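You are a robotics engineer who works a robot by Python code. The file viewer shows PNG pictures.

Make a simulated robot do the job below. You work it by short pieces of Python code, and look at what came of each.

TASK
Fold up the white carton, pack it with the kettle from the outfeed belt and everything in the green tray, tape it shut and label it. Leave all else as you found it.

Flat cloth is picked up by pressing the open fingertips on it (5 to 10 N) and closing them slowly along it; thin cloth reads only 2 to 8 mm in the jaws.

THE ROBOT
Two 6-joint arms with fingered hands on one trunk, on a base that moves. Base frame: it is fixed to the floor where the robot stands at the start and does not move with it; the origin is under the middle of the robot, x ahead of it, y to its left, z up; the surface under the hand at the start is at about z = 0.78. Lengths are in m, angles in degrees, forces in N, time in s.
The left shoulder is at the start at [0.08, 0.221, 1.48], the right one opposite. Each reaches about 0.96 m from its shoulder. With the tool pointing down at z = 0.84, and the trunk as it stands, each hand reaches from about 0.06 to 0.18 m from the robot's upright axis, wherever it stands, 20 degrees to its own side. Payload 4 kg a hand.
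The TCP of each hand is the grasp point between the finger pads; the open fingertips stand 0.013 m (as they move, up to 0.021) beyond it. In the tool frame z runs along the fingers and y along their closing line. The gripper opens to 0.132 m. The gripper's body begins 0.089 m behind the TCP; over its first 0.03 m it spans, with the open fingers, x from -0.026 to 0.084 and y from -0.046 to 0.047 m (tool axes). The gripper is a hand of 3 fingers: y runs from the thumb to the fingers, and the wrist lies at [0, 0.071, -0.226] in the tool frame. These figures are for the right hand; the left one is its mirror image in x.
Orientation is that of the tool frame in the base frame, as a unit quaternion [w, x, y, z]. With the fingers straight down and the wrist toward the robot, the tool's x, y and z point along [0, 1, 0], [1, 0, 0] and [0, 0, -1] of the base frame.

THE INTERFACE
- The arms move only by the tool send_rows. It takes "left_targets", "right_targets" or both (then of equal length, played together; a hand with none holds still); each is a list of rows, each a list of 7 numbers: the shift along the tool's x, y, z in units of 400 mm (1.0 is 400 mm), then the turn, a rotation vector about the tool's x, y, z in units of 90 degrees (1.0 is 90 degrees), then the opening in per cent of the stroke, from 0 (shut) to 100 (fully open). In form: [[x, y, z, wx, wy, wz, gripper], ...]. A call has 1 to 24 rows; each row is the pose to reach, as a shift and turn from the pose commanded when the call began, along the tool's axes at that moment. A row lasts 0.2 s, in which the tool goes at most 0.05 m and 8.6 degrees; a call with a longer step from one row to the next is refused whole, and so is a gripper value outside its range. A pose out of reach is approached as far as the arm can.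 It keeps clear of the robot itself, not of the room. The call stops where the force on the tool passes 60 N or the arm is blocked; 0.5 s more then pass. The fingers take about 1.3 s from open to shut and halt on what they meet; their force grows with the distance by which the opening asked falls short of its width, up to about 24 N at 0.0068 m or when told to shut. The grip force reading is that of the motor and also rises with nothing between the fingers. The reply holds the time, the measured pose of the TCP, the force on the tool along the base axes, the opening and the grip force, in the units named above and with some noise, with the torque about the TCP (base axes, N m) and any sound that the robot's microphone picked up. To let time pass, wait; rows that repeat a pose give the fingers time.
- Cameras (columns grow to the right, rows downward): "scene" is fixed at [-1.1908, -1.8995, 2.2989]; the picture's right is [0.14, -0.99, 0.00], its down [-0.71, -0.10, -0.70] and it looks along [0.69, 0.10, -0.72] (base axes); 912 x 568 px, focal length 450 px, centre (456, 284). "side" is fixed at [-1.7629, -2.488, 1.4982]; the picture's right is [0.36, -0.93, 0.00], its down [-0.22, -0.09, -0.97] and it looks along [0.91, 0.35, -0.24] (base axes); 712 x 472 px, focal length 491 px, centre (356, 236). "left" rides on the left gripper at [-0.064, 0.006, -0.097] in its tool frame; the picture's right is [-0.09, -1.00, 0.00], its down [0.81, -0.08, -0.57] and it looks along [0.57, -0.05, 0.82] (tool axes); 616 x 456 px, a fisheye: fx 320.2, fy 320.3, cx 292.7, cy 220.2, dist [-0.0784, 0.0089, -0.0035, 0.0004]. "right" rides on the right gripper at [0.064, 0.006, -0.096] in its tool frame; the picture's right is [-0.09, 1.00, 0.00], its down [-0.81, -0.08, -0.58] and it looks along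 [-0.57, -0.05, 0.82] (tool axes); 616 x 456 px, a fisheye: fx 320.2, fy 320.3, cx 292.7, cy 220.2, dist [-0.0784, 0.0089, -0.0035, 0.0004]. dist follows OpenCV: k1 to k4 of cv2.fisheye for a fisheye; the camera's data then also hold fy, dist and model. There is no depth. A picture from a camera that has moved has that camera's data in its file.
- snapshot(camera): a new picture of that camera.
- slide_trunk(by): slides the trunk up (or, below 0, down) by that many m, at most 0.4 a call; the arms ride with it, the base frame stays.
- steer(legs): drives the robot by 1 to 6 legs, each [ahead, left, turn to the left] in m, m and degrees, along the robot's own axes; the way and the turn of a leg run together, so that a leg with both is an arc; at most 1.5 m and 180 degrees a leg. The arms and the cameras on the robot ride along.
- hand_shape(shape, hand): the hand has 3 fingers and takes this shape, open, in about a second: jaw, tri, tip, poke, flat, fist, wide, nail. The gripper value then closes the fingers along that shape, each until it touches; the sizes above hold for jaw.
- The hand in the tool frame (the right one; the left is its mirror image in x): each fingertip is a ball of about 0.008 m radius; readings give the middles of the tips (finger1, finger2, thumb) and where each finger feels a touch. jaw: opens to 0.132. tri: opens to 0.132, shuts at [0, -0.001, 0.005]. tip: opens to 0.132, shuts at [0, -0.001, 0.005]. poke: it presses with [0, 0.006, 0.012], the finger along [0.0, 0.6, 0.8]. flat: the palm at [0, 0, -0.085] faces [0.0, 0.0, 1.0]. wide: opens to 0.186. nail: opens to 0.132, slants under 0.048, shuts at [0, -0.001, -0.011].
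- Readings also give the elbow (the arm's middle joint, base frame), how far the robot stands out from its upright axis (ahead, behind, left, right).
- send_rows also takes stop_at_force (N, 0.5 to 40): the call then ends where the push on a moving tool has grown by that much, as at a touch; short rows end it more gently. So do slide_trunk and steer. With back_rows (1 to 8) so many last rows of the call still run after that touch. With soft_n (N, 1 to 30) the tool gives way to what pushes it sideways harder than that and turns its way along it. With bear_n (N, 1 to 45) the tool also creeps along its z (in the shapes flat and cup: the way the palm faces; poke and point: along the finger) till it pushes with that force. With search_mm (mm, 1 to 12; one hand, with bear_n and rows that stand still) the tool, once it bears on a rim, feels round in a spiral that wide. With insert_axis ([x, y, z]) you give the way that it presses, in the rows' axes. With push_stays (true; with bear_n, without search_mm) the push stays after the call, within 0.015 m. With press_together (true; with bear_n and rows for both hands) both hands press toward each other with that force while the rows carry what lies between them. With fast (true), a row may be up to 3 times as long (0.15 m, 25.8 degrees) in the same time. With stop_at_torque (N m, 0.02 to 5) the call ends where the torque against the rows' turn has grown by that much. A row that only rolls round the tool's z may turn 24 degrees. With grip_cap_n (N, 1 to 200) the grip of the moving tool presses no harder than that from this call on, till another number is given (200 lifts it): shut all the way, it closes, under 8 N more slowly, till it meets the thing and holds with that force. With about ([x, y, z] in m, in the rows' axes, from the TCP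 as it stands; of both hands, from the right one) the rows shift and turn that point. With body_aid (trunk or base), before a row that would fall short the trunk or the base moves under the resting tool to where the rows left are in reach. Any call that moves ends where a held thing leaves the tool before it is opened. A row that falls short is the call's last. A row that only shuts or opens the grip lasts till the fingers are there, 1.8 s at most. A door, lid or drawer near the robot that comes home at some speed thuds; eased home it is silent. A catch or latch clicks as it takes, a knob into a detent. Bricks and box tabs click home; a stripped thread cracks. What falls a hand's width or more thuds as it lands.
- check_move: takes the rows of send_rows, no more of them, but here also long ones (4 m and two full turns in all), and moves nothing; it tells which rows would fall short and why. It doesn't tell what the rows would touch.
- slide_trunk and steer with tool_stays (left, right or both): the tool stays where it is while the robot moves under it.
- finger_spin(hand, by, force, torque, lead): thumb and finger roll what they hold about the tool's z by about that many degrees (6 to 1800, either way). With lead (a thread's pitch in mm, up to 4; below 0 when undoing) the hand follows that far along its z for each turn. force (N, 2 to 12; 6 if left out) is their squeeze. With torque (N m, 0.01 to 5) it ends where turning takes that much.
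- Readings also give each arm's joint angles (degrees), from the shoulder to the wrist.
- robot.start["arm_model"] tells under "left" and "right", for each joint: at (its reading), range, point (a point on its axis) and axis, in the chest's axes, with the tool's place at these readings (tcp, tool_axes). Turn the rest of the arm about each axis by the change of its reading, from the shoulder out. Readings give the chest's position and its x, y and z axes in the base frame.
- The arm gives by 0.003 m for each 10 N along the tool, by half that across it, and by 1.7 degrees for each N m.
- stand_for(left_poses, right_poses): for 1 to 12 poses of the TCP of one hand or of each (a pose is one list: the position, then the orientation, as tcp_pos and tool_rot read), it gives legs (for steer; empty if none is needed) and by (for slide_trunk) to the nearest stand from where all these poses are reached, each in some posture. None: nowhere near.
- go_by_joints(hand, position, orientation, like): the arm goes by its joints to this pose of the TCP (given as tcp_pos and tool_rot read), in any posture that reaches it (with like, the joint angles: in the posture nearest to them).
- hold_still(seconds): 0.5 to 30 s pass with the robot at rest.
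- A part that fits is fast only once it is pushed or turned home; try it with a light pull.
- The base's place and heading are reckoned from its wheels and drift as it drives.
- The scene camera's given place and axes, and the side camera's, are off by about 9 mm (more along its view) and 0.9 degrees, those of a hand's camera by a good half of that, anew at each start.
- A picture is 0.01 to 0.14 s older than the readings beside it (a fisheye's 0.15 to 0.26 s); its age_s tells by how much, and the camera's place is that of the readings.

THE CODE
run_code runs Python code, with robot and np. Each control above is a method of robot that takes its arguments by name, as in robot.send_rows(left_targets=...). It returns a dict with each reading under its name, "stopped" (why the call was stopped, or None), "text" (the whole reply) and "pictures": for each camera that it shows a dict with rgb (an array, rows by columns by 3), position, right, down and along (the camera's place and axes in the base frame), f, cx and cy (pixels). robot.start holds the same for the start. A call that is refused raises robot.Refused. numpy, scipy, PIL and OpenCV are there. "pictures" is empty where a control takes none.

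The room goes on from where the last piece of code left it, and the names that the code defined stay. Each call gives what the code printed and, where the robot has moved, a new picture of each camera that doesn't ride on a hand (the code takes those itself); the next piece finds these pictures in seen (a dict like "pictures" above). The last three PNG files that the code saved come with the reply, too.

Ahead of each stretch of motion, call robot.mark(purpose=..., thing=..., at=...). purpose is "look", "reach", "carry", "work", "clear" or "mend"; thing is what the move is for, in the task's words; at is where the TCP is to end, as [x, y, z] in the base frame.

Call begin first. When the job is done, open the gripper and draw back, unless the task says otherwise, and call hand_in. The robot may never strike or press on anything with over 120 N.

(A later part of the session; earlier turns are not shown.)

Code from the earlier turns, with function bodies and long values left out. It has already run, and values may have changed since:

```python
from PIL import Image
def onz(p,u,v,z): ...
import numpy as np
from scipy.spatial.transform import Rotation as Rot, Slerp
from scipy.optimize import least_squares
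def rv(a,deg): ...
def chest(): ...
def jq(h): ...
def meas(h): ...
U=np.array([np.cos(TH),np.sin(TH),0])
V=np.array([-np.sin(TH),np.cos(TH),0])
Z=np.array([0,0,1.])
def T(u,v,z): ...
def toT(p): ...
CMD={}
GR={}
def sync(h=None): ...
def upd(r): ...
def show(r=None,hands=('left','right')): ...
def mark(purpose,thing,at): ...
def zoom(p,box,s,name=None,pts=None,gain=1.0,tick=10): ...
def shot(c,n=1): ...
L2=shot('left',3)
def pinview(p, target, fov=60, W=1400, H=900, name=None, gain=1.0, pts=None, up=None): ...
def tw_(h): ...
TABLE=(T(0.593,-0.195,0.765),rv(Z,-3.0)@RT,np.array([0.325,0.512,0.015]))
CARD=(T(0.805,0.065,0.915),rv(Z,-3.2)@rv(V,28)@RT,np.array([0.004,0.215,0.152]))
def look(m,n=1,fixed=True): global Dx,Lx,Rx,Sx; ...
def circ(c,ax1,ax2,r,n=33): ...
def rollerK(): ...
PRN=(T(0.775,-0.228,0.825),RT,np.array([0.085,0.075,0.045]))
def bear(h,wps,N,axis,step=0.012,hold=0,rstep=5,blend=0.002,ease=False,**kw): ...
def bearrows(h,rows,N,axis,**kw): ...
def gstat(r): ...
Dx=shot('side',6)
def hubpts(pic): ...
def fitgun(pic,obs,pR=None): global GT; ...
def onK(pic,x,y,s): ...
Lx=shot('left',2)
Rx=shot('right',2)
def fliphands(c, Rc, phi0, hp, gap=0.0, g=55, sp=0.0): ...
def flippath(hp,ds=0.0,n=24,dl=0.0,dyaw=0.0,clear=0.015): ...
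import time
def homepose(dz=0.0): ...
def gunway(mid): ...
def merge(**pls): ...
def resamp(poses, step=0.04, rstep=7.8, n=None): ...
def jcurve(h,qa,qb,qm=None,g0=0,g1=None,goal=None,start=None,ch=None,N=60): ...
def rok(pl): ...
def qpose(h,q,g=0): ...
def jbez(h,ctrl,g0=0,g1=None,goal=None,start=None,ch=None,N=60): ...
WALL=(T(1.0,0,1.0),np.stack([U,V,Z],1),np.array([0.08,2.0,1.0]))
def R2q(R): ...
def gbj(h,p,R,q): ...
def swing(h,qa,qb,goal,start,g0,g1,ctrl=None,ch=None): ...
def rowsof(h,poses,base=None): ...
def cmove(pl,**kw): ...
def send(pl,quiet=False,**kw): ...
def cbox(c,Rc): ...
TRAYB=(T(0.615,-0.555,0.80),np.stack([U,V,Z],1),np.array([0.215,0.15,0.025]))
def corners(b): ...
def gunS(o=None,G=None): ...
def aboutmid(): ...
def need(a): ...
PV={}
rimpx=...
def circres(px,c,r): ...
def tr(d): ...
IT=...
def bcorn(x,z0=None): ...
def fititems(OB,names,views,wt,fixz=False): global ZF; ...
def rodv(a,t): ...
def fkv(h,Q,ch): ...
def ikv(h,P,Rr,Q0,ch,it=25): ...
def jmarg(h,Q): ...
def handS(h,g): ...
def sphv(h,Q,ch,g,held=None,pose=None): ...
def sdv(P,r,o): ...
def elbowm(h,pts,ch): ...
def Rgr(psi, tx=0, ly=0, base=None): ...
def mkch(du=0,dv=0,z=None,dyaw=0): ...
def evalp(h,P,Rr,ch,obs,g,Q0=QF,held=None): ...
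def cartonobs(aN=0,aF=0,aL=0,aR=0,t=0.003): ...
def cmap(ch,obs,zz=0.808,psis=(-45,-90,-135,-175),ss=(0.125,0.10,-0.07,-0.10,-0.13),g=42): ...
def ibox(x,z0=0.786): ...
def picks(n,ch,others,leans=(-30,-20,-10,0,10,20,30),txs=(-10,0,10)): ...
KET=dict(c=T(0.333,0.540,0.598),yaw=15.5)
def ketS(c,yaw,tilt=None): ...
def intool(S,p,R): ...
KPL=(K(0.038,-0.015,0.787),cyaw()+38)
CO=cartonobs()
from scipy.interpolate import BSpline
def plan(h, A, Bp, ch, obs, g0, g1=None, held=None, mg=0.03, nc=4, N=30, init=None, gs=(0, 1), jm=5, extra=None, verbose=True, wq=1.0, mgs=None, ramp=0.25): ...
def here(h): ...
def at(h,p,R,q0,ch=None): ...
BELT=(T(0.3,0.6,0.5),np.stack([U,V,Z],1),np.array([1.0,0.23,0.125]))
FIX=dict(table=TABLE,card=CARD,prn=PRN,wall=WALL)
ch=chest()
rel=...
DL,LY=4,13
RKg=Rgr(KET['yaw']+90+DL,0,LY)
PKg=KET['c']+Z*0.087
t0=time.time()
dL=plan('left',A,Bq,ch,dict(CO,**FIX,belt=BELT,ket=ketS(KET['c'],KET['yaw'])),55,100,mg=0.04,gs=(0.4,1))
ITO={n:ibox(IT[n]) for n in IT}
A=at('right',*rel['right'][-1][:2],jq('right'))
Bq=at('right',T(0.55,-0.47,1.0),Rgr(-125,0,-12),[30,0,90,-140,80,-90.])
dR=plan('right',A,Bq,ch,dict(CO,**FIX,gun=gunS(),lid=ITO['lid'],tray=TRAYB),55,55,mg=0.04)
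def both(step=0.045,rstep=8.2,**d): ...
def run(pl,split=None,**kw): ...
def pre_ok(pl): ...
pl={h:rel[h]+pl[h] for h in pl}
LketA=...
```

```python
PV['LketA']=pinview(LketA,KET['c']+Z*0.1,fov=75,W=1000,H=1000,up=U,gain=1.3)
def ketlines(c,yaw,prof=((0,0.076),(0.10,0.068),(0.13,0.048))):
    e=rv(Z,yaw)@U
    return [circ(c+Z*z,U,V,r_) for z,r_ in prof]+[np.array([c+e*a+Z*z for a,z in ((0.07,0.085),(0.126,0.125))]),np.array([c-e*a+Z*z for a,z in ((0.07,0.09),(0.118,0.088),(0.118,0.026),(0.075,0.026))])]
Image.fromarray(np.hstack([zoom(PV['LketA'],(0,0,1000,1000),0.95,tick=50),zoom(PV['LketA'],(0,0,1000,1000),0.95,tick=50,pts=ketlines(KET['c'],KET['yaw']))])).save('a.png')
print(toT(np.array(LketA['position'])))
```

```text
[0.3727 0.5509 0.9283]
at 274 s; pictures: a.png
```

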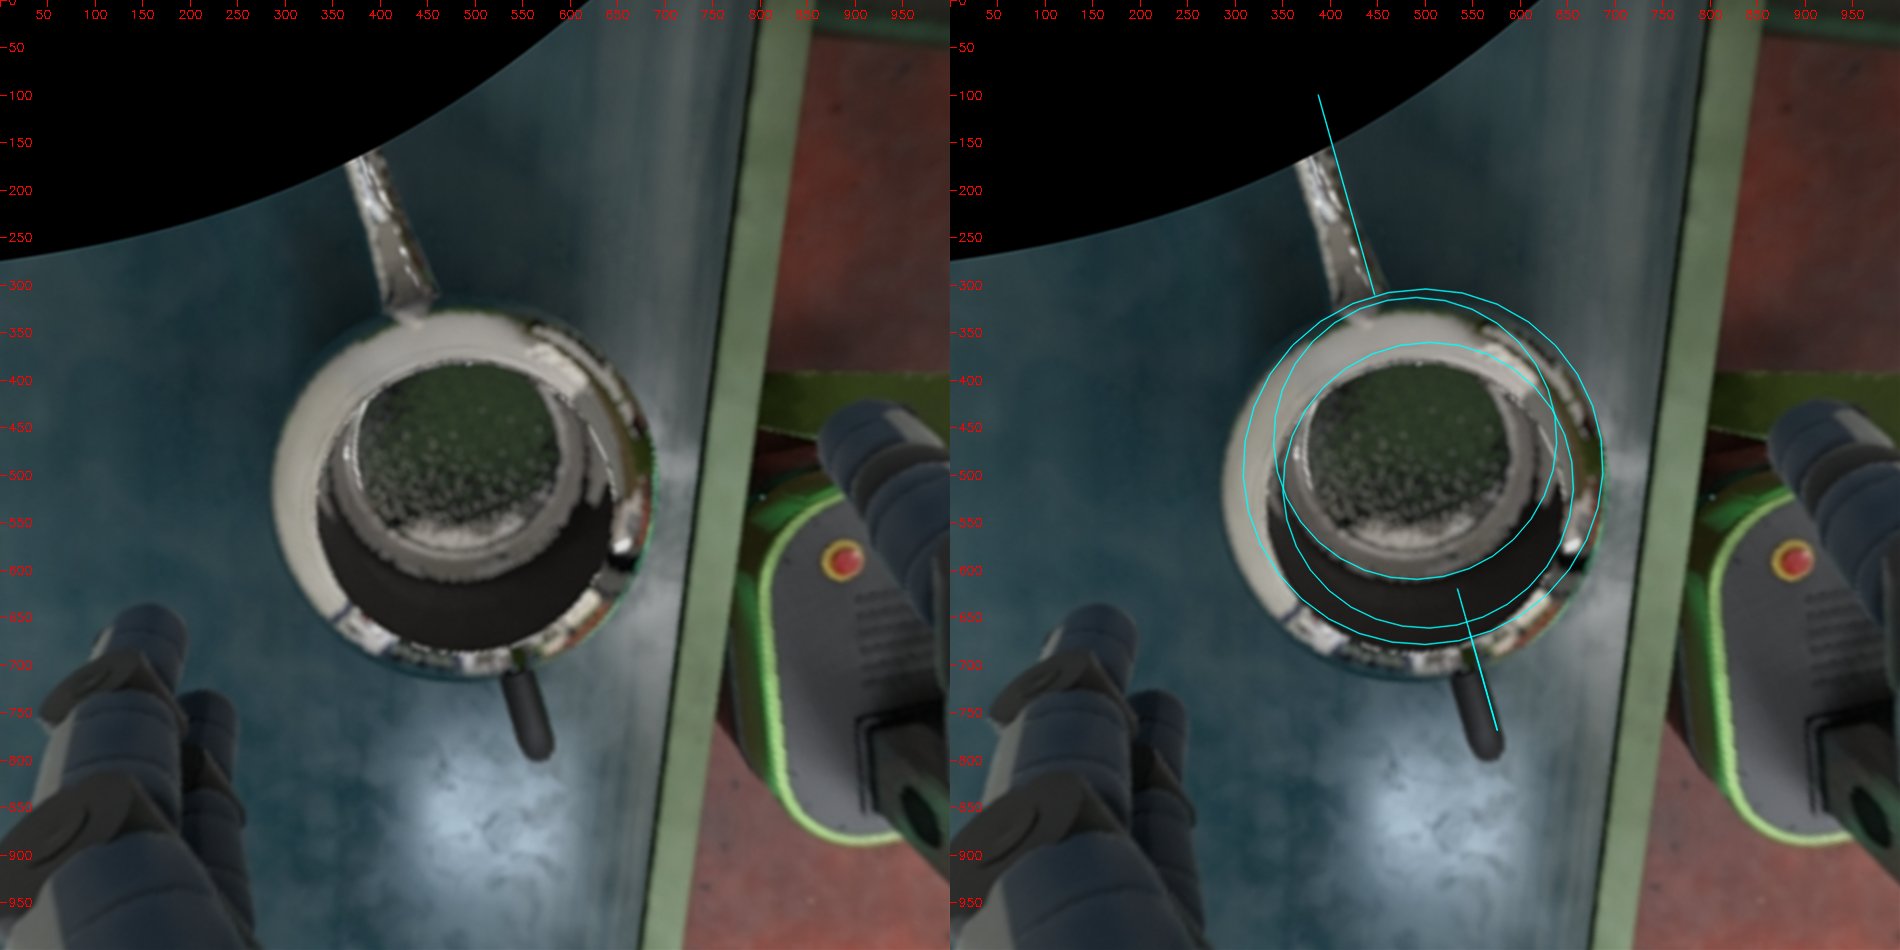

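```python
rp={'LketA':[(333,530),(375,422),(485,378),(600,425),(645,535),(600,642),(495,685),(380,640)]}
s1=least_squares(lambda x:circres(rp,T(x[0],x[1],0.728),x[2]),[0.33,0.54,0.05]); print('rim',s1.x.round(4))
sp={'LketA':[(288,510),(345,372),(480,315),(630,370),(692,510),(635,655),(490,716),(350,660)]}
for z in (0.70,0.68):
    s2=least_squares(lambda x:circres(sp,T(x[0],x[1],z),x[2]),[0.33,0.54,0.05]); print('sil',z,s2.x.round(4))
s3=least_squares(lambda x:circres(dict(rp,Lh=rimpx['Lh']),T(*x[:3]),x[3]),[0.33,0.54,0.73,0.05]); print('rim 2 views',s3.x.round(4))
hb=toT(onz(PV['LketA'],567,798,0.68)); sp_=toT(onz(PV['LketA'],383,165,0.712)); print(hb,sp_,np.degrees(np.arctan2(sp_[1]-hb[1],sp_[0]-hb[0])),np.linalg.norm(hb[:2]-s1.x[:2]))
```

```text
rim [0.3262 0.5444 0.0495]
sil 0.7 [0.3241 0.5427 0.0729]
sil 0.68 [0.3198 0.542  0.0793]
rim 2 views [0.3277 0.5437 0.7228 0.0492]
[0.2019 0.5108 0.68  ] [0.4402 0.5767 0.712 ] 15.44913933552523 0.12871126431784805
at 274 s; pictures: none, as the robot has not moved
```

```python
KET=dict(c=T(0.3265,0.5435,0.600),yaw=15.5)
PKg=KET['c']+Z*0.082; RKg=Rgr(KET['yaw']+90+DL,0,LY)
mark('reach','kettle on the outfeed belt',PKg)
r=robot.hand_shape(shape='wide',hand='left'); upd(r); GR['left']=100; print(r['left_fingertips'],r['left_grip_width'])
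r=robot.slide_trunk(by=-0.06); upd(r); sync('left'); sync('right'); show(r,('left',))
p0=CMD['left'][0]; corr=np.array([0.001,0.001,-0.002])*0
rows=[(PKg+Z*0.055+(p0-PKg)*[1,1,0]*0.3,RKg,100),(PKg+Z*0.035,RKg,100),(PKg+Z*0.018,RKg,100),(PKg+Z*0.006,RKg,100),(PKg,RKg,100)]
r=send({'left':rows})
look(None,2,fixed=False); LketB=Lx
```

```text
[[-0.012, 0.1022, -0.012], [0.0121, 0.1029, -0.0122], [0.0004, -0.1031, -0.0142]] 0.1859
t 276.1 stopped: None
  left T [0.332  0.537  0.7528] F(T) [ 0.2  0.1 -1. ] tq [-0.01  0.03 -0.02] w 0.1859 gf 0.0 q [  55.   14.   68.   36. -104.   41.] err [0. 0. 0.] 0.0
t 277.8 stopped: None
  left T [0.327  0.5438 0.6816] F(T) [-0.3  0.  -0.1] tq [-0.04  0.01 -0.01] w 0.1859 gf 0.1 q [ 56.  21.  46.  35. -92.  31.] err [ 0.5  0.3 -0.4] 0.3
   | left joints allow a turn about the tool's z of: [210.0, -120.0]
at 278 s; pictures: scene, side, hands.png
```

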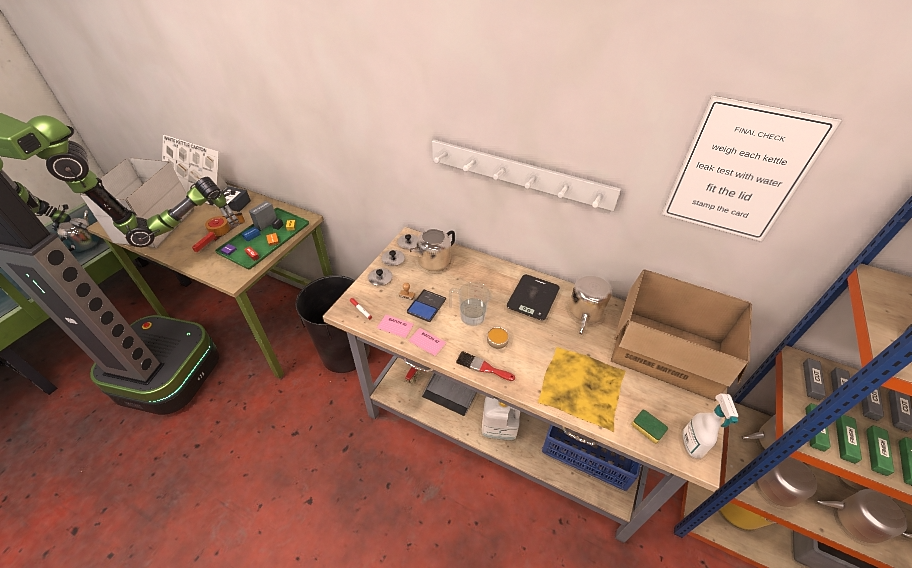

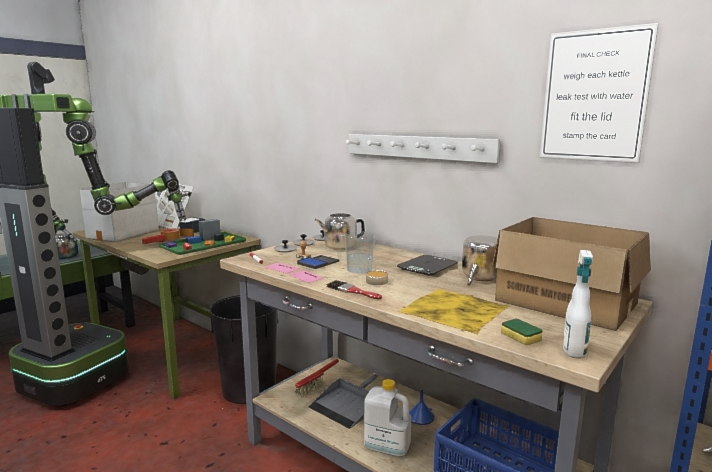

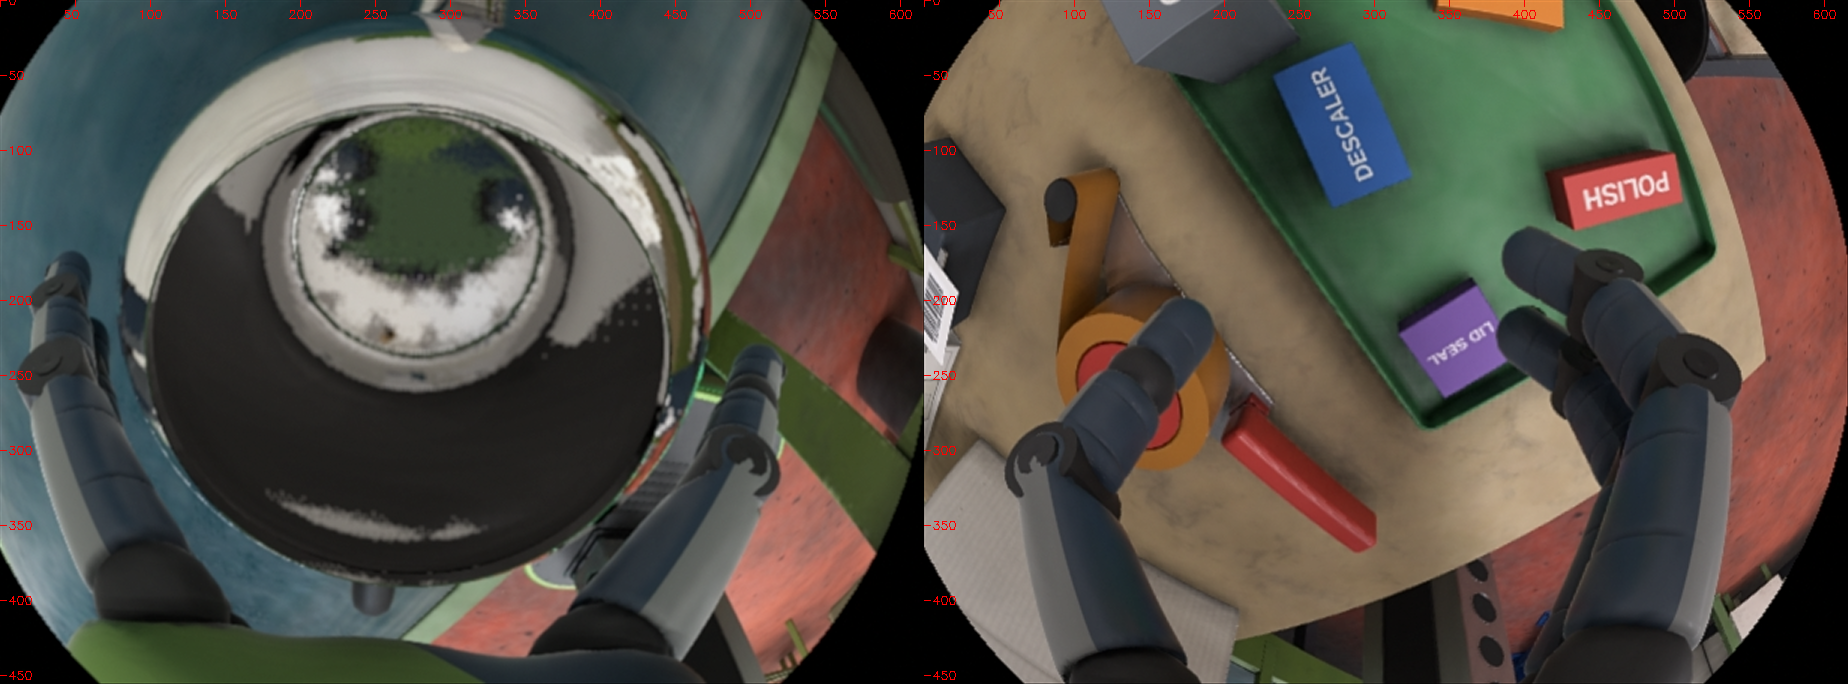

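```python
PV['LketB']=LketB
rp2=dict(rp,LketB=[(101,213),(280,73),(444,243),(293,381),(143,123),(400,133),(143,317),(407,327)])
s3=least_squares(lambda x:circres(rp2,T(*x[:3]),x[3]),[0.33,0.54,0.73,0.05]); print('rim',s3.x.round(4),np.sqrt((s3.fun**2).mean()))
# body outline: radial distance of the silhouette rays as a function of height
c=T(s3.x[0],s3.x[1],0)
for k,pts in (('LketB',[(79,200),(133,73),(287,13),(420,73),(473,200)]),('LketA',sp['LketA'][::2])):
    for px in pts: print(k,px,[round(float(np.linalg.norm((onz(PV[k],*px,z)-c)[:2])),4) for z in (0.715,0.705,0.695,0.685,0.675)])
```

```text
rim [0.3247 0.5438 0.7245 0.0499] 1.1273945868060884
LketB (79, 200) [0.0666, 0.074, 0.0817, 0.0896, 0.0977]
LketB (133, 73) [0.0661, 0.0703, 0.0746, 0.0791, 0.0837]
LketB (287, 13) [0.0669, 0.0698, 0.0727, 0.0757, 0.0786]
LketB (420, 73) [0.0667, 0.0705, 0.0743, 0.0783, 0.0823]
LketB (473, 200) [0.0662, 0.0726, 0.0793, 0.0863, 0.0933]
LketA (288, 510) [0.0672, 0.0698, 0.0724, 0.0751, 0.0779]
LketA (480, 315) [0.0708, 0.0719, 0.0729, 0.074, 0.075]
LketA (692, 510) [0.0684, 0.0717, 0.0751, 0.0786, 0.0821]
LketA (490, 716) [0.066, 0.0713, 0.0766, 0.082, 0.0873]
at 278 s; pictures: none, as the robot has not moved
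```

```python
KET['c']=T(0.3247,0.5438,0.600)
pg=PKg-U*0.002
r=send({'left':[(pg,RKg,100),(pg,RKg,0)]}); print(r['left_fingertips'])
pK,RK_=meas('left'); KETin=(RK_.T@(KET['c']-pK),RK_.T@rv(Z,KET['yaw']))
Lk0=shot('left',2)
if 0.125<r['left_grip_width']<0.165:
    mark('carry','kettle into the white carton',KPL[0]+Z*0.082)
    r=send({'left':[(pg+Z*z,RKg,0) for z in (0.006,0.015,0.028,0.04)]}); print(r['left_fingertips'],r.get('heard'))
    look(None,2); Lk1=Lx
```

```text
t 279.8 stopped: None
  left T [0.3251 0.5427 0.6828] F(T) [-1.1 -1.   2.6] tq [-0.   -0.06 -0.03] w 0.16 gf 23.6 q [ 57.  20.  46.  34. -92.  31.] err [ 0.6 -0.8  0.8] 0.4
   | left_touch: [[-0.0115, 0.0705, -0.028], [0.011, 0.066, -0.0327], [-0.002, -0.0667, -0.026]]
   | left joints allow a turn about the tool's z of: [210.0, -120.0]
[[-0.0122, 0.0835, -0.0015], [0.0122, 0.0807, 0.0004], [-0.0001, -0.082, -0.0019]]
t 281.2 stopped: None
  left T [0.3259 0.545  0.7256] F(T) [-2.9 -0.5  5.9] tq [0.49 0.14 0.13] w 0.1207 gf 18.7 q [  56.   16.   61.   35. -100.   37.] err [1.4 1.5 3.6] 0.5
   | left_touch: [[-0.0103, 0.0654, 0.0085], [0.0112, 0.0639, 0.0096], [0.0007, -0.0623, 0.0073]]
   | left joints allow a turn about the tool's z of: [220.0, -130.0]
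[[-0.0125, 0.0687, 0.0053], [0.0115, 0.0683, 0.0054], [-0.0003, -0.0669, 0.0048]] None
at 281 s; pictures: scene, side, hands.png, a.png
```

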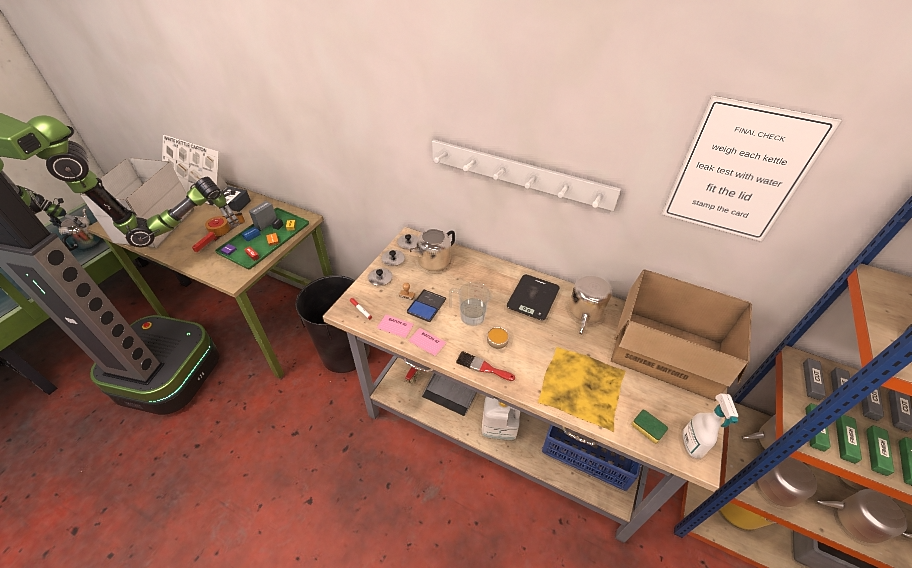

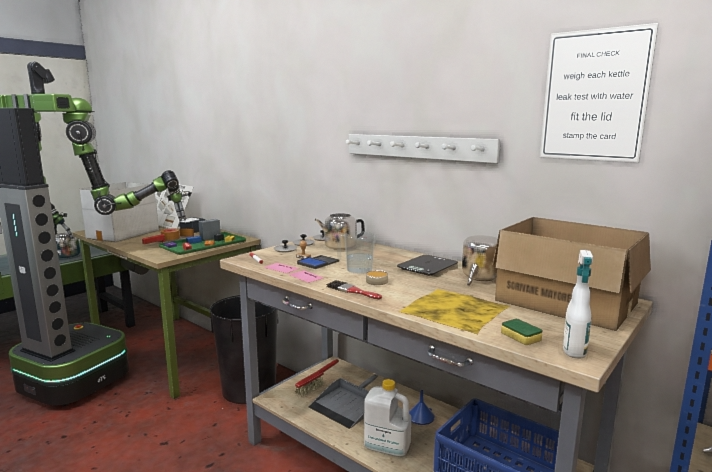

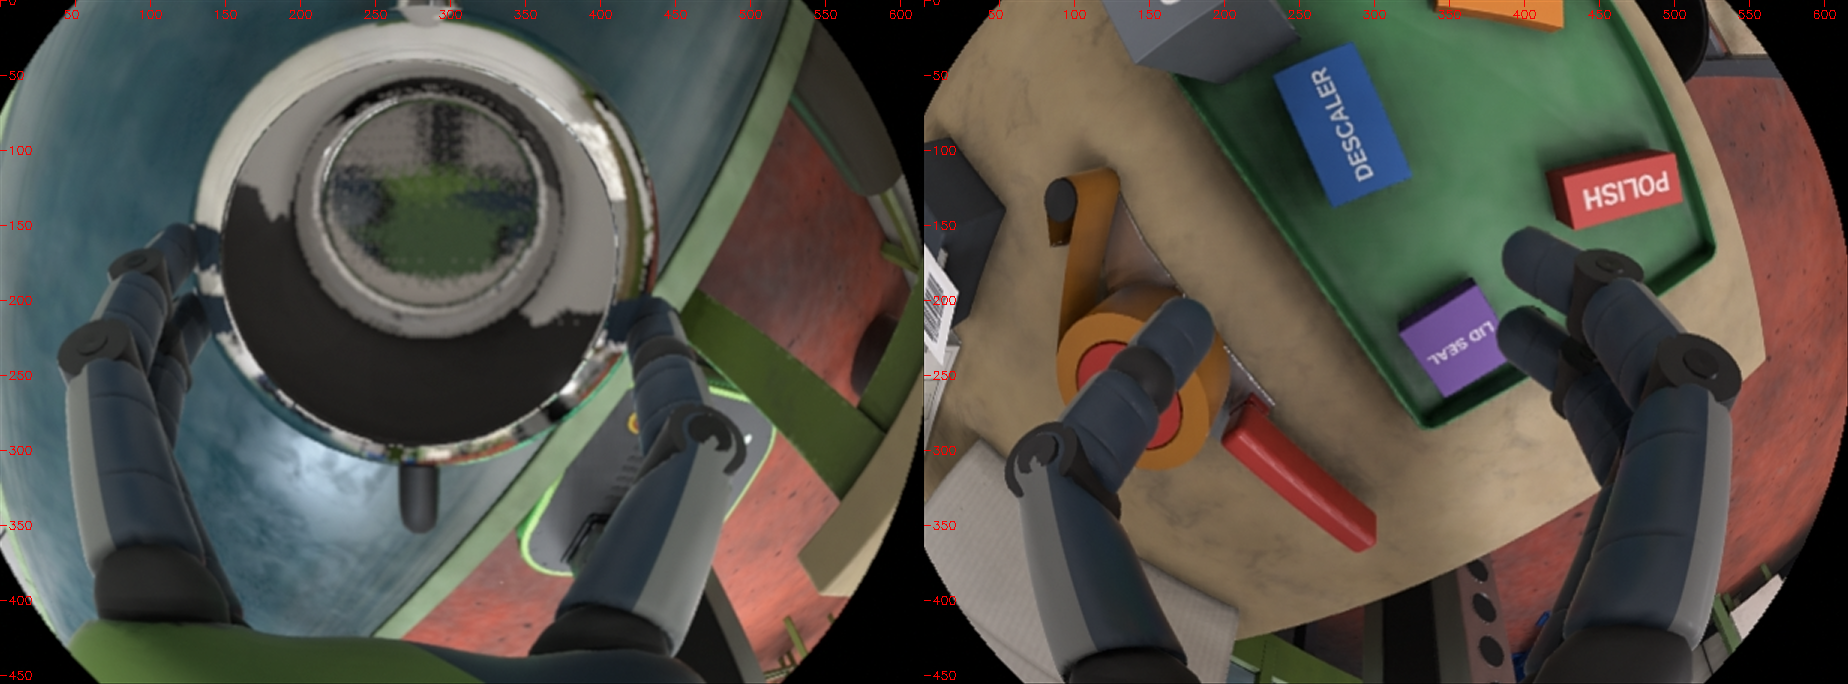

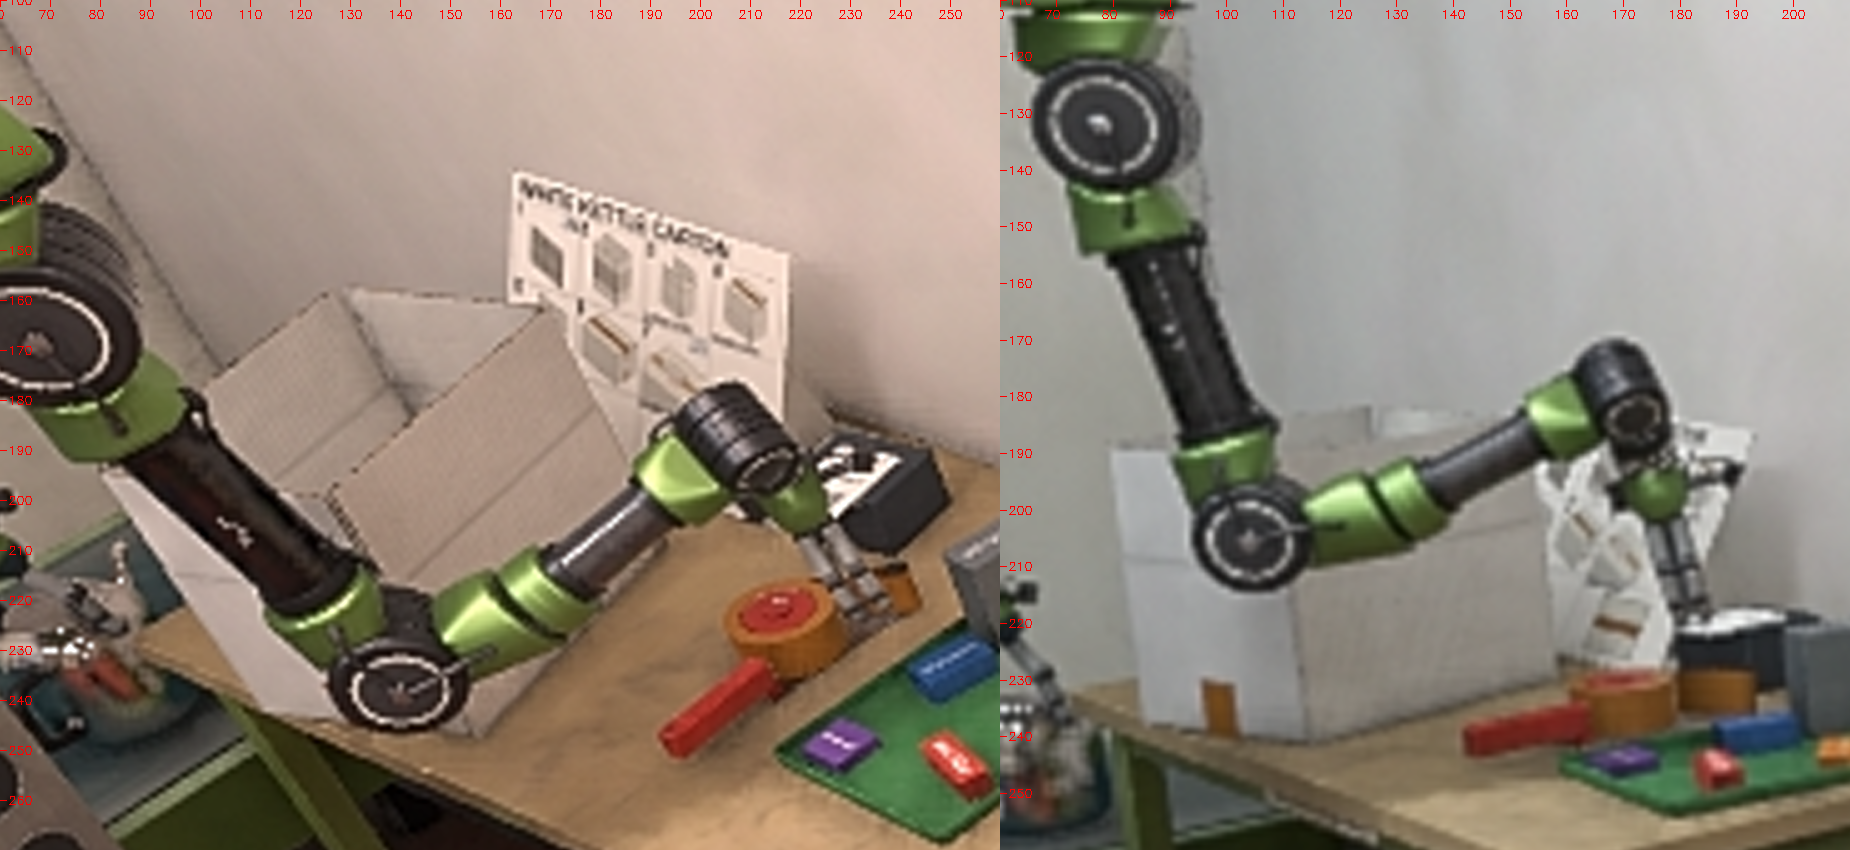

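```python
PV['Lk1']=Lk1
rp3={'Lk1':[(148,165),(288,38),(412,185),(272,297),(186,75),(378,88),(180,255),(375,262)]}
s3=least_squares(lambda x:circres(rp3,T(*x[:3]),0.0499),[0.33,0.54,0.73]); print('rim',s3.x.round(4),np.sqrt((s3.fun**2).mean()))
hb=toT(onz(Lk1,280,352,0.68)); sp_=toT(onz(Lk1,287,3,0.695)); print(hb,np.degrees(np.arctan2(s3.x[1]-hb[1],s3.x[0]-hb[0])),np.degrees(np.arctan2(sp_[1]-s3.x[1],sp_[0]-s3.x[0])))
# profile from the oblique older views (space carving)
sil={'L2':[(470,264),(540,258),(400,272),(330,277),(500,592),(560,575),(430,622),(370,633),(300,610),(260,330)],'L0c':[(400,262),(440,240),(350,295),(280,338),(240,410),(620,520),(590,575)]}
cold=T(s1.x[0],s1.x[1],0)*0+T(0.331,0.541,0)
zs_=np.arange(0.61,0.725,0.01); print(zs_)
for k,pts in sil.items():
    print(k,np.min([[np.linalg.norm((onz(PV[k],*px,z)-cold)[:2]) for z in zs_] for px in pts],0).round(4))
print(tw_('left'))
```

```text
rim [0.3369 0.5492 0.7342] 0.7614100942866511
[0.2104 0.4929 0.68  ] 23.974646398523753 22.896459133013018
[0.61 0.62 0.63 0.64 0.65 0.66 0.67 0.68 0.69 0.7  0.71 0.72]
L2 [0.0719 0.0706 0.07   0.07   0.0674 0.0656 0.0646 0.0645 0.0654 0.0648 0.0629 0.0623]
L0c [0.0744 0.0741 0.0744 0.0752 0.074  0.0734 0.0735 0.0743 0.0759 0.0743 0.0709 0.066 ]
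[array([0.3152, 0.6107, 0.7201]), array([0.2962, 0.6024, 0.7141]), array([0.3478, 0.4867, 0.7179])]
at 281 s; pictures: none, as the robot has not moved
```

```python
sync('left'); p,R=CMD['left']
mark('mend','kettle: let it settle and grip it anew with the fingertips',p-Z*0.03)
r=send({'left':[(p,R,64),(p,R,68),(p,R,75),(p,R,95)]}); print(r['left_fingertips'],r.get('heard'))
Lk2=shot('left',3); PV['Lk2']=Lk2
Image.fromarray(zoom(Lk2,(0,0,616,456),2.6,tick=25)).save('hands.png')
```

```text
t 284.7 stopped: None
  left T [0.325  0.5453 0.7274] F(T) [-0.2 -0.1  0.5] tq [ 0.01 -0.04 -0.01] w 0.1771 gf 0.1 q [  56.   16.   62.   34. -100.   37.] err [-0.9  0.3  1.8] 0.8
   | left_mean force: [-0.02, -0.17, 0.72]
   | right_mean force: [0.0, -0.09, 0.17]
   | left joints allow a turn about the tool's z of: [220.0, -130.0]
[[-0.0121, 0.0959, -0.0089], [0.0126, 0.0966, -0.0086], [-0.0002, -0.098, -0.0112]] None
at 285 s; pictures: scene, side, hands.png
```

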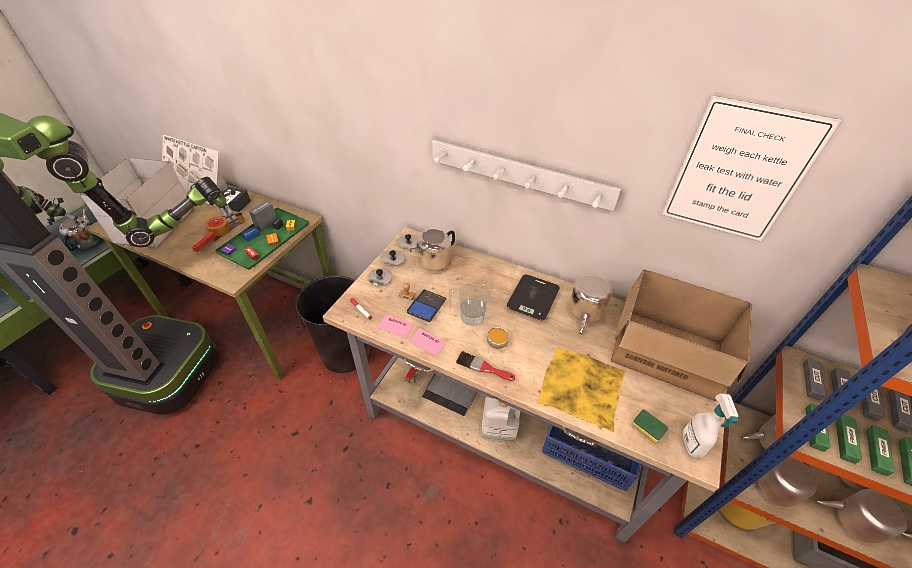

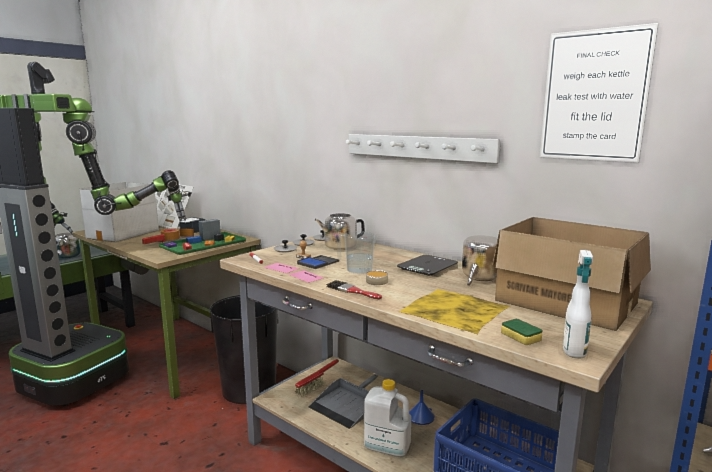

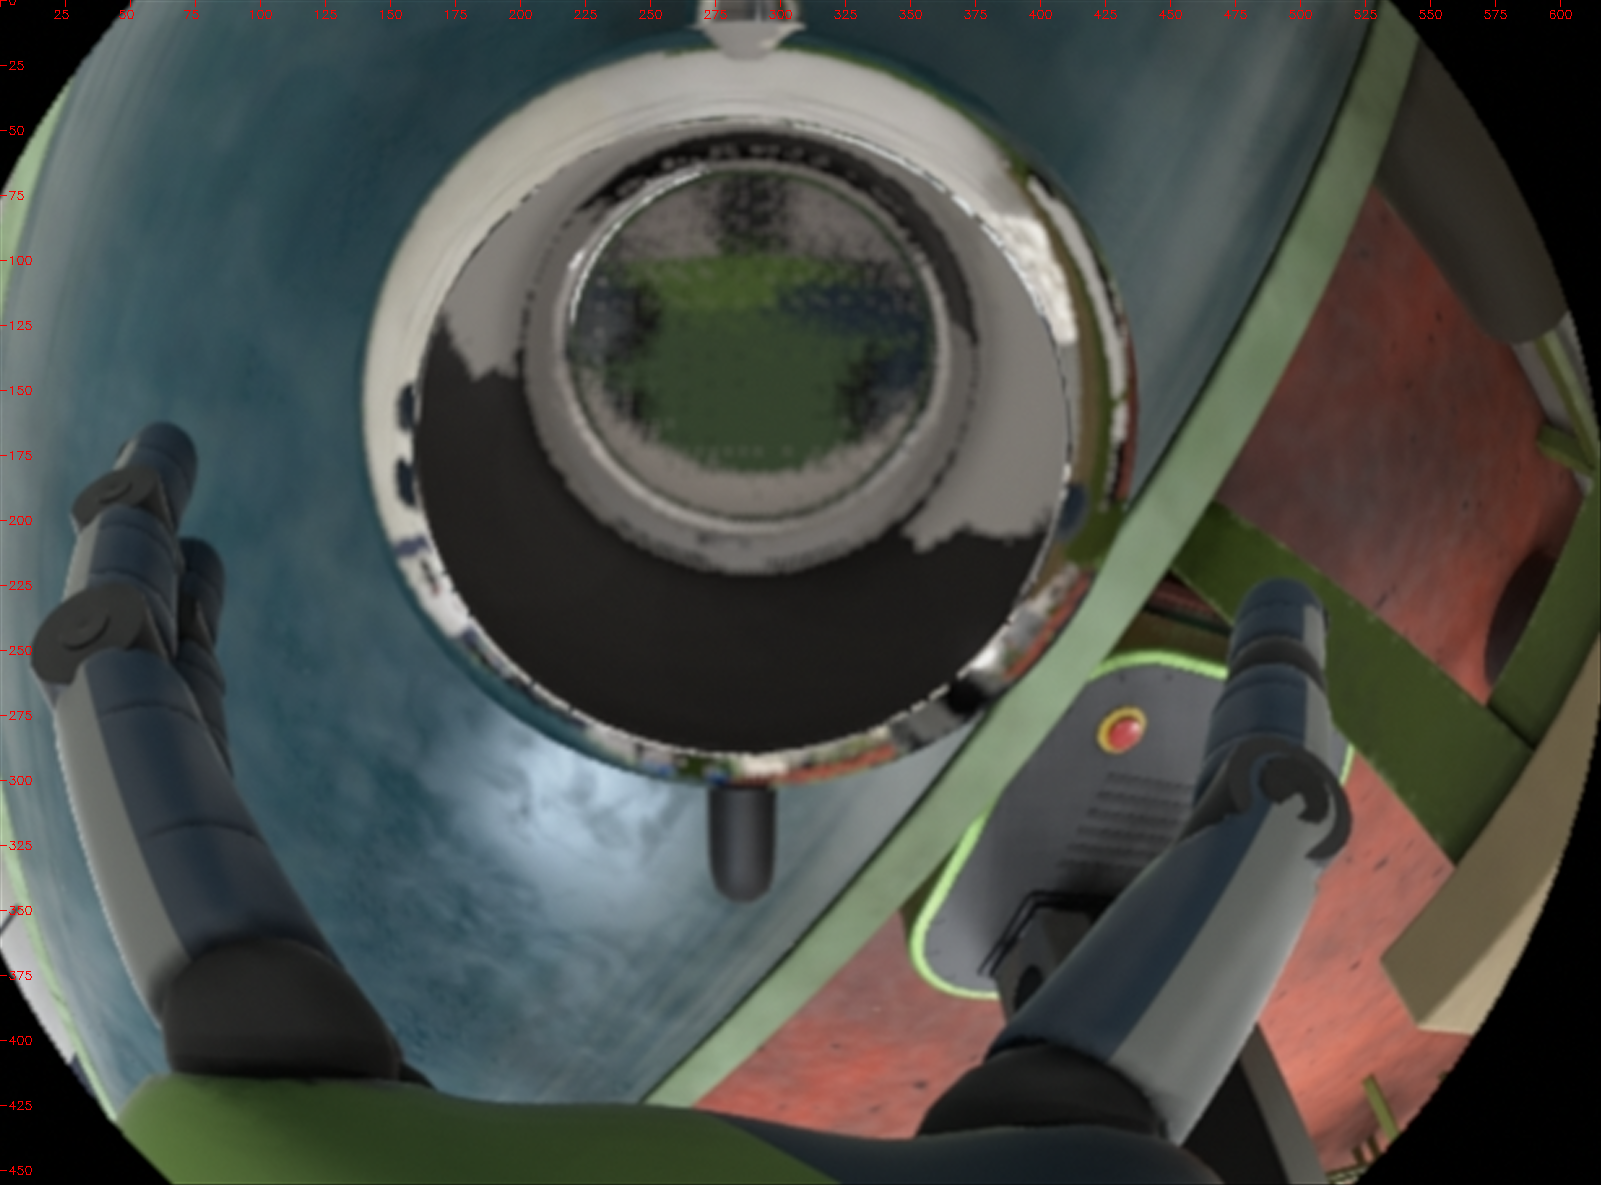

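```python
rp3={'Lk2':[(159,168),(288,48),(410,175),(285,289),(195,84),(378,88),(190,250),(380,248)]}
s3=least_squares(lambda x:circres(rp3,T(*x[:3]),0.0499),[0.33,0.54,0.73]); print('rim',s3.x.round(4),np.sqrt((s3.fun**2).mean()))
hb=toT(onz(Lk2,285,340,0.68)); sp_=toT(onz(Lk2,288,3,0.69)); print(hb,np.degrees(np.arctan2(s3.x[1]-hb[1],s3.x[0]-hb[0])),np.degrees(np.arctan2(sp_[1]-s3.x[1],sp_[0]-s3.x[0])))
c=T(s3.x[0],s3.x[1],0)
for px in [(139,160),(288,12),(438,165),(285,302)]: print(px,[round(float(np.linalg.norm((onz(Lk2,*px,z)-c)[:2])),4) for z in (0.715,0.705,0.695,0.685,0.675)])
a=pinview(L2,KET['c']+Z*0.06,fov=40,W=900,H=900,gain=1.8); b=pinview(Dx,KET['c']+Z*0.06,fov=7,W=900,H=900,gain=1.3)
PV['L2b']=a
Image.fromarray(np.hstack([zoom(a,(0,0,900,900),1,tick=50),zoom(pinview(shot('side',6),T(-0.0,0,0)*0+KET['c']+Z*0.06,fov=7,W=900,H=900,gain=1.3),(0,0,900,900),1,tick=50)])).save('a.png')
```

```text
rim [0.3358 0.5466 0.7277] 0.31109771426787247
[0.221  0.4939 0.68  ] 24.654971616939562 24.310608947027653
(139, 160) [0.066, 0.0711, 0.0764, 0.0816, 0.087]
(288, 12) [0.0685, 0.0715, 0.0745, 0.0774, 0.0804]
(438, 165) [0.069, 0.074, 0.079, 0.0841, 0.0892]
(285, 302) [0.066, 0.0734, 0.0809, 0.0883, 0.0958]
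at 285 s; pictures: a.png
```

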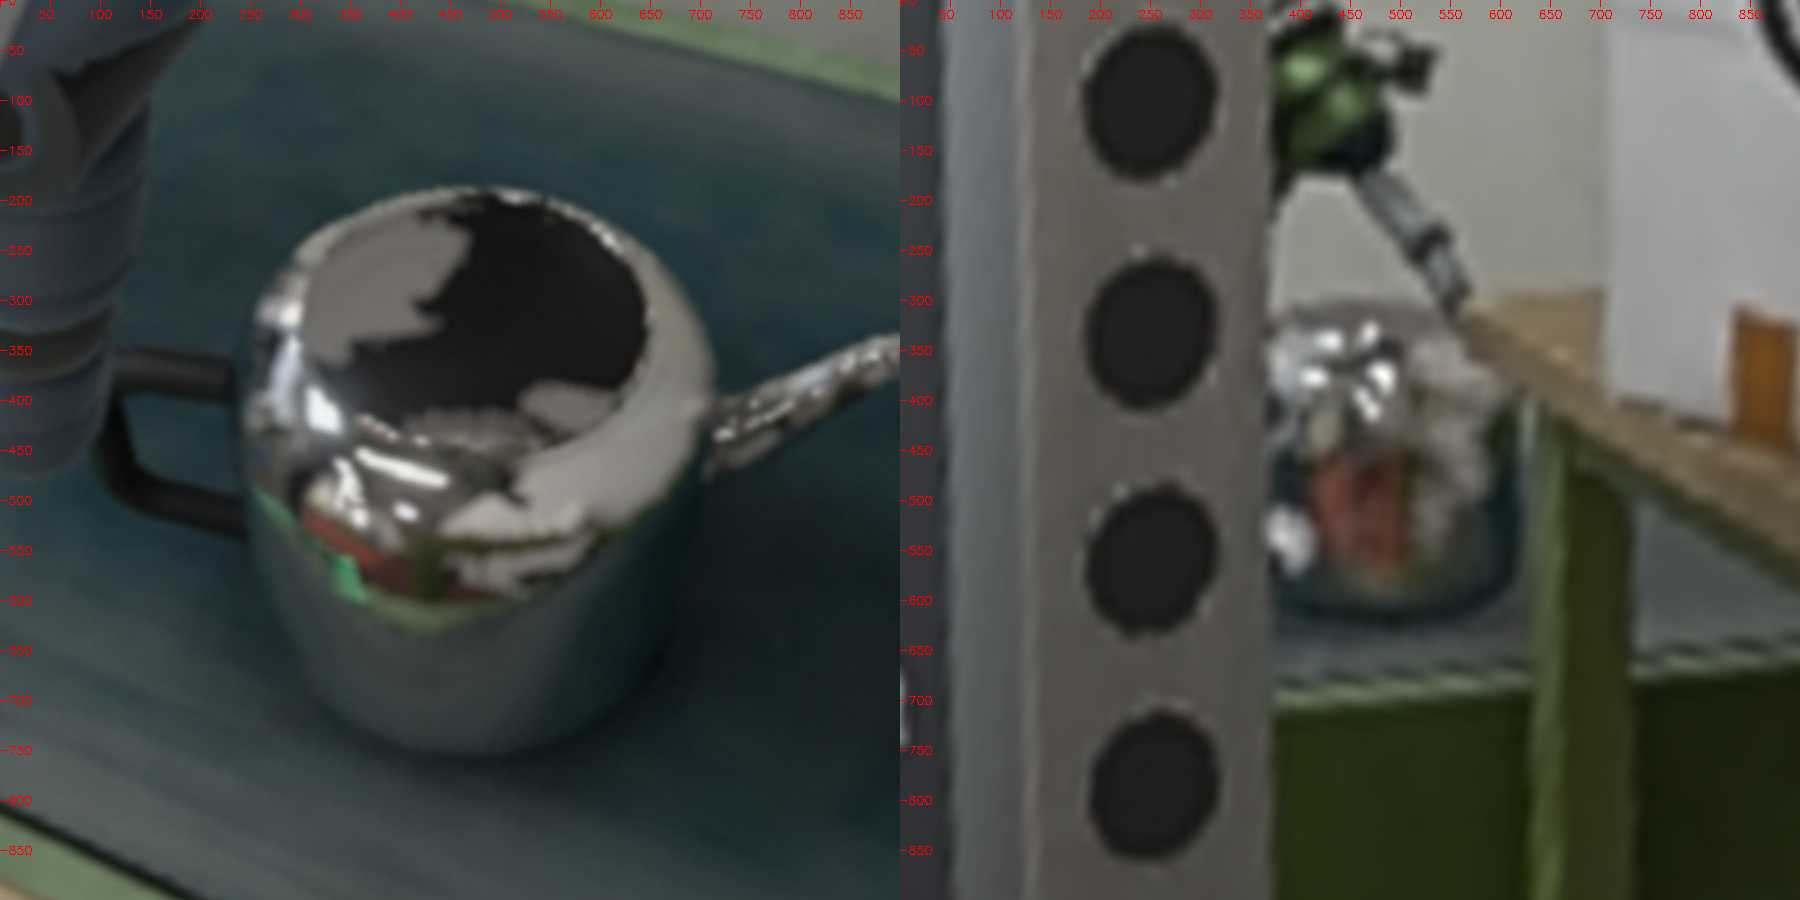

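```python
lft=np.array([(290,255),(270,280),(245,330),(237,400),(240,470),(252,560),(282,650),(330,712)],float); rgt=np.array([(630,228),(665,258),(700,320),(715,390),(706,480),(690,560),(664,660),(610,718)],float)
def dens(P):
    from scipy.interpolate import CubicSpline
    t=np.r_[0,np.cumsum(np.linalg.norm(np.diff(P,axis=0),axis=1))]; return CubicSpline(t,P)(np.linspace(0,t[-1],60))
zs_=np.arange(0.60,0.726,0.01); print(zs_)
rr=[np.min([[np.linalg.norm((onz(PV['L2b'],*px,z)-cold)[:2]) for z in zs_] for px in dens(P)],0) for P in (lft,rgt)]
print(rr[0].round(4)); print(rr[1].round(4)); print(((rr[0]+rr[1])/2).round(4))
```

```text
[0.6  0.61 0.62 0.63 0.64 0.65 0.66 0.67 0.68 0.69 0.7  0.71 0.72]
[0.0727 0.0735 0.0738 0.0738 0.0735 0.0731 0.0724 0.0717 0.0707 0.0697 0.0684 0.0668 0.0628]
[0.0785 0.0788 0.0784 0.0778 0.0773 0.0769 0.0765 0.076  0.0756 0.075  0.0739 0.0716 0.0676]
[0.0756 0.0762 0.0761 0.0758 0.0754 0.075  0.0745 0.0738 0.0732 0.0723 0.0712 0.0692 0.0652]
at 285 s; pictures: none, as the robot has not moved
```

```python
KET=dict(c=T(0.3355,0.5466,0.600),yaw=24.5)
PKg=KET['c']+Z*0.0975; RKg=Rgr(KET['yaw']+90+2,0,LY)
p,R=CMD['left']
rows=resamp([(p,R,95),(PKg,RKg,95)],n=3)+[(PKg,RKg,95),(PKg,RKg,0),(PKg,RKg,0)]
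r=send({'left':rows}); print(r['left_fingertips'],tw_('left'))
Lk3=shot('left',2)
Image.fromarray(zoom(Lk3,(0,0,616,456),2,tick=25)).save('hands.png')
```

```text
t 287.6 stopped: None
  left T [0.3351 0.5446 0.6959] F(T) [-0.8 -0.4  4.2] tq [ 0.01  0.01 -0.1 ] w 0.1353 gf 23.9 q [ 56.  18.  52.  37. -91.  39.] err [-0.4 -2.  -1.6] 0.7
   | left_mean force: [-0.26, -0.07, 0.53]
   | left_touch: [[-0.0103, 0.0701, -0.0171], [0.0109, 0.0732, 0.0012], [-0.0004, -0.0661, -0.0164]]
   | right_mean force: [-0.22, -0.13, -0.1]
   | left joints allow a turn about the tool's z of: [220.0, -110.0]
[[-0.012, 0.0797, 0.0018], [0.0124, 0.078, 0.0024], [0.0002, -0.0791, 0.0015]] [array([0.3096, 0.6104, 0.7142]), array([0.2934, 0.6056, 0.6916]), array([0.3614, 0.484 , 0.7126])]
at 288 s; pictures: scene, side, hands.png
```

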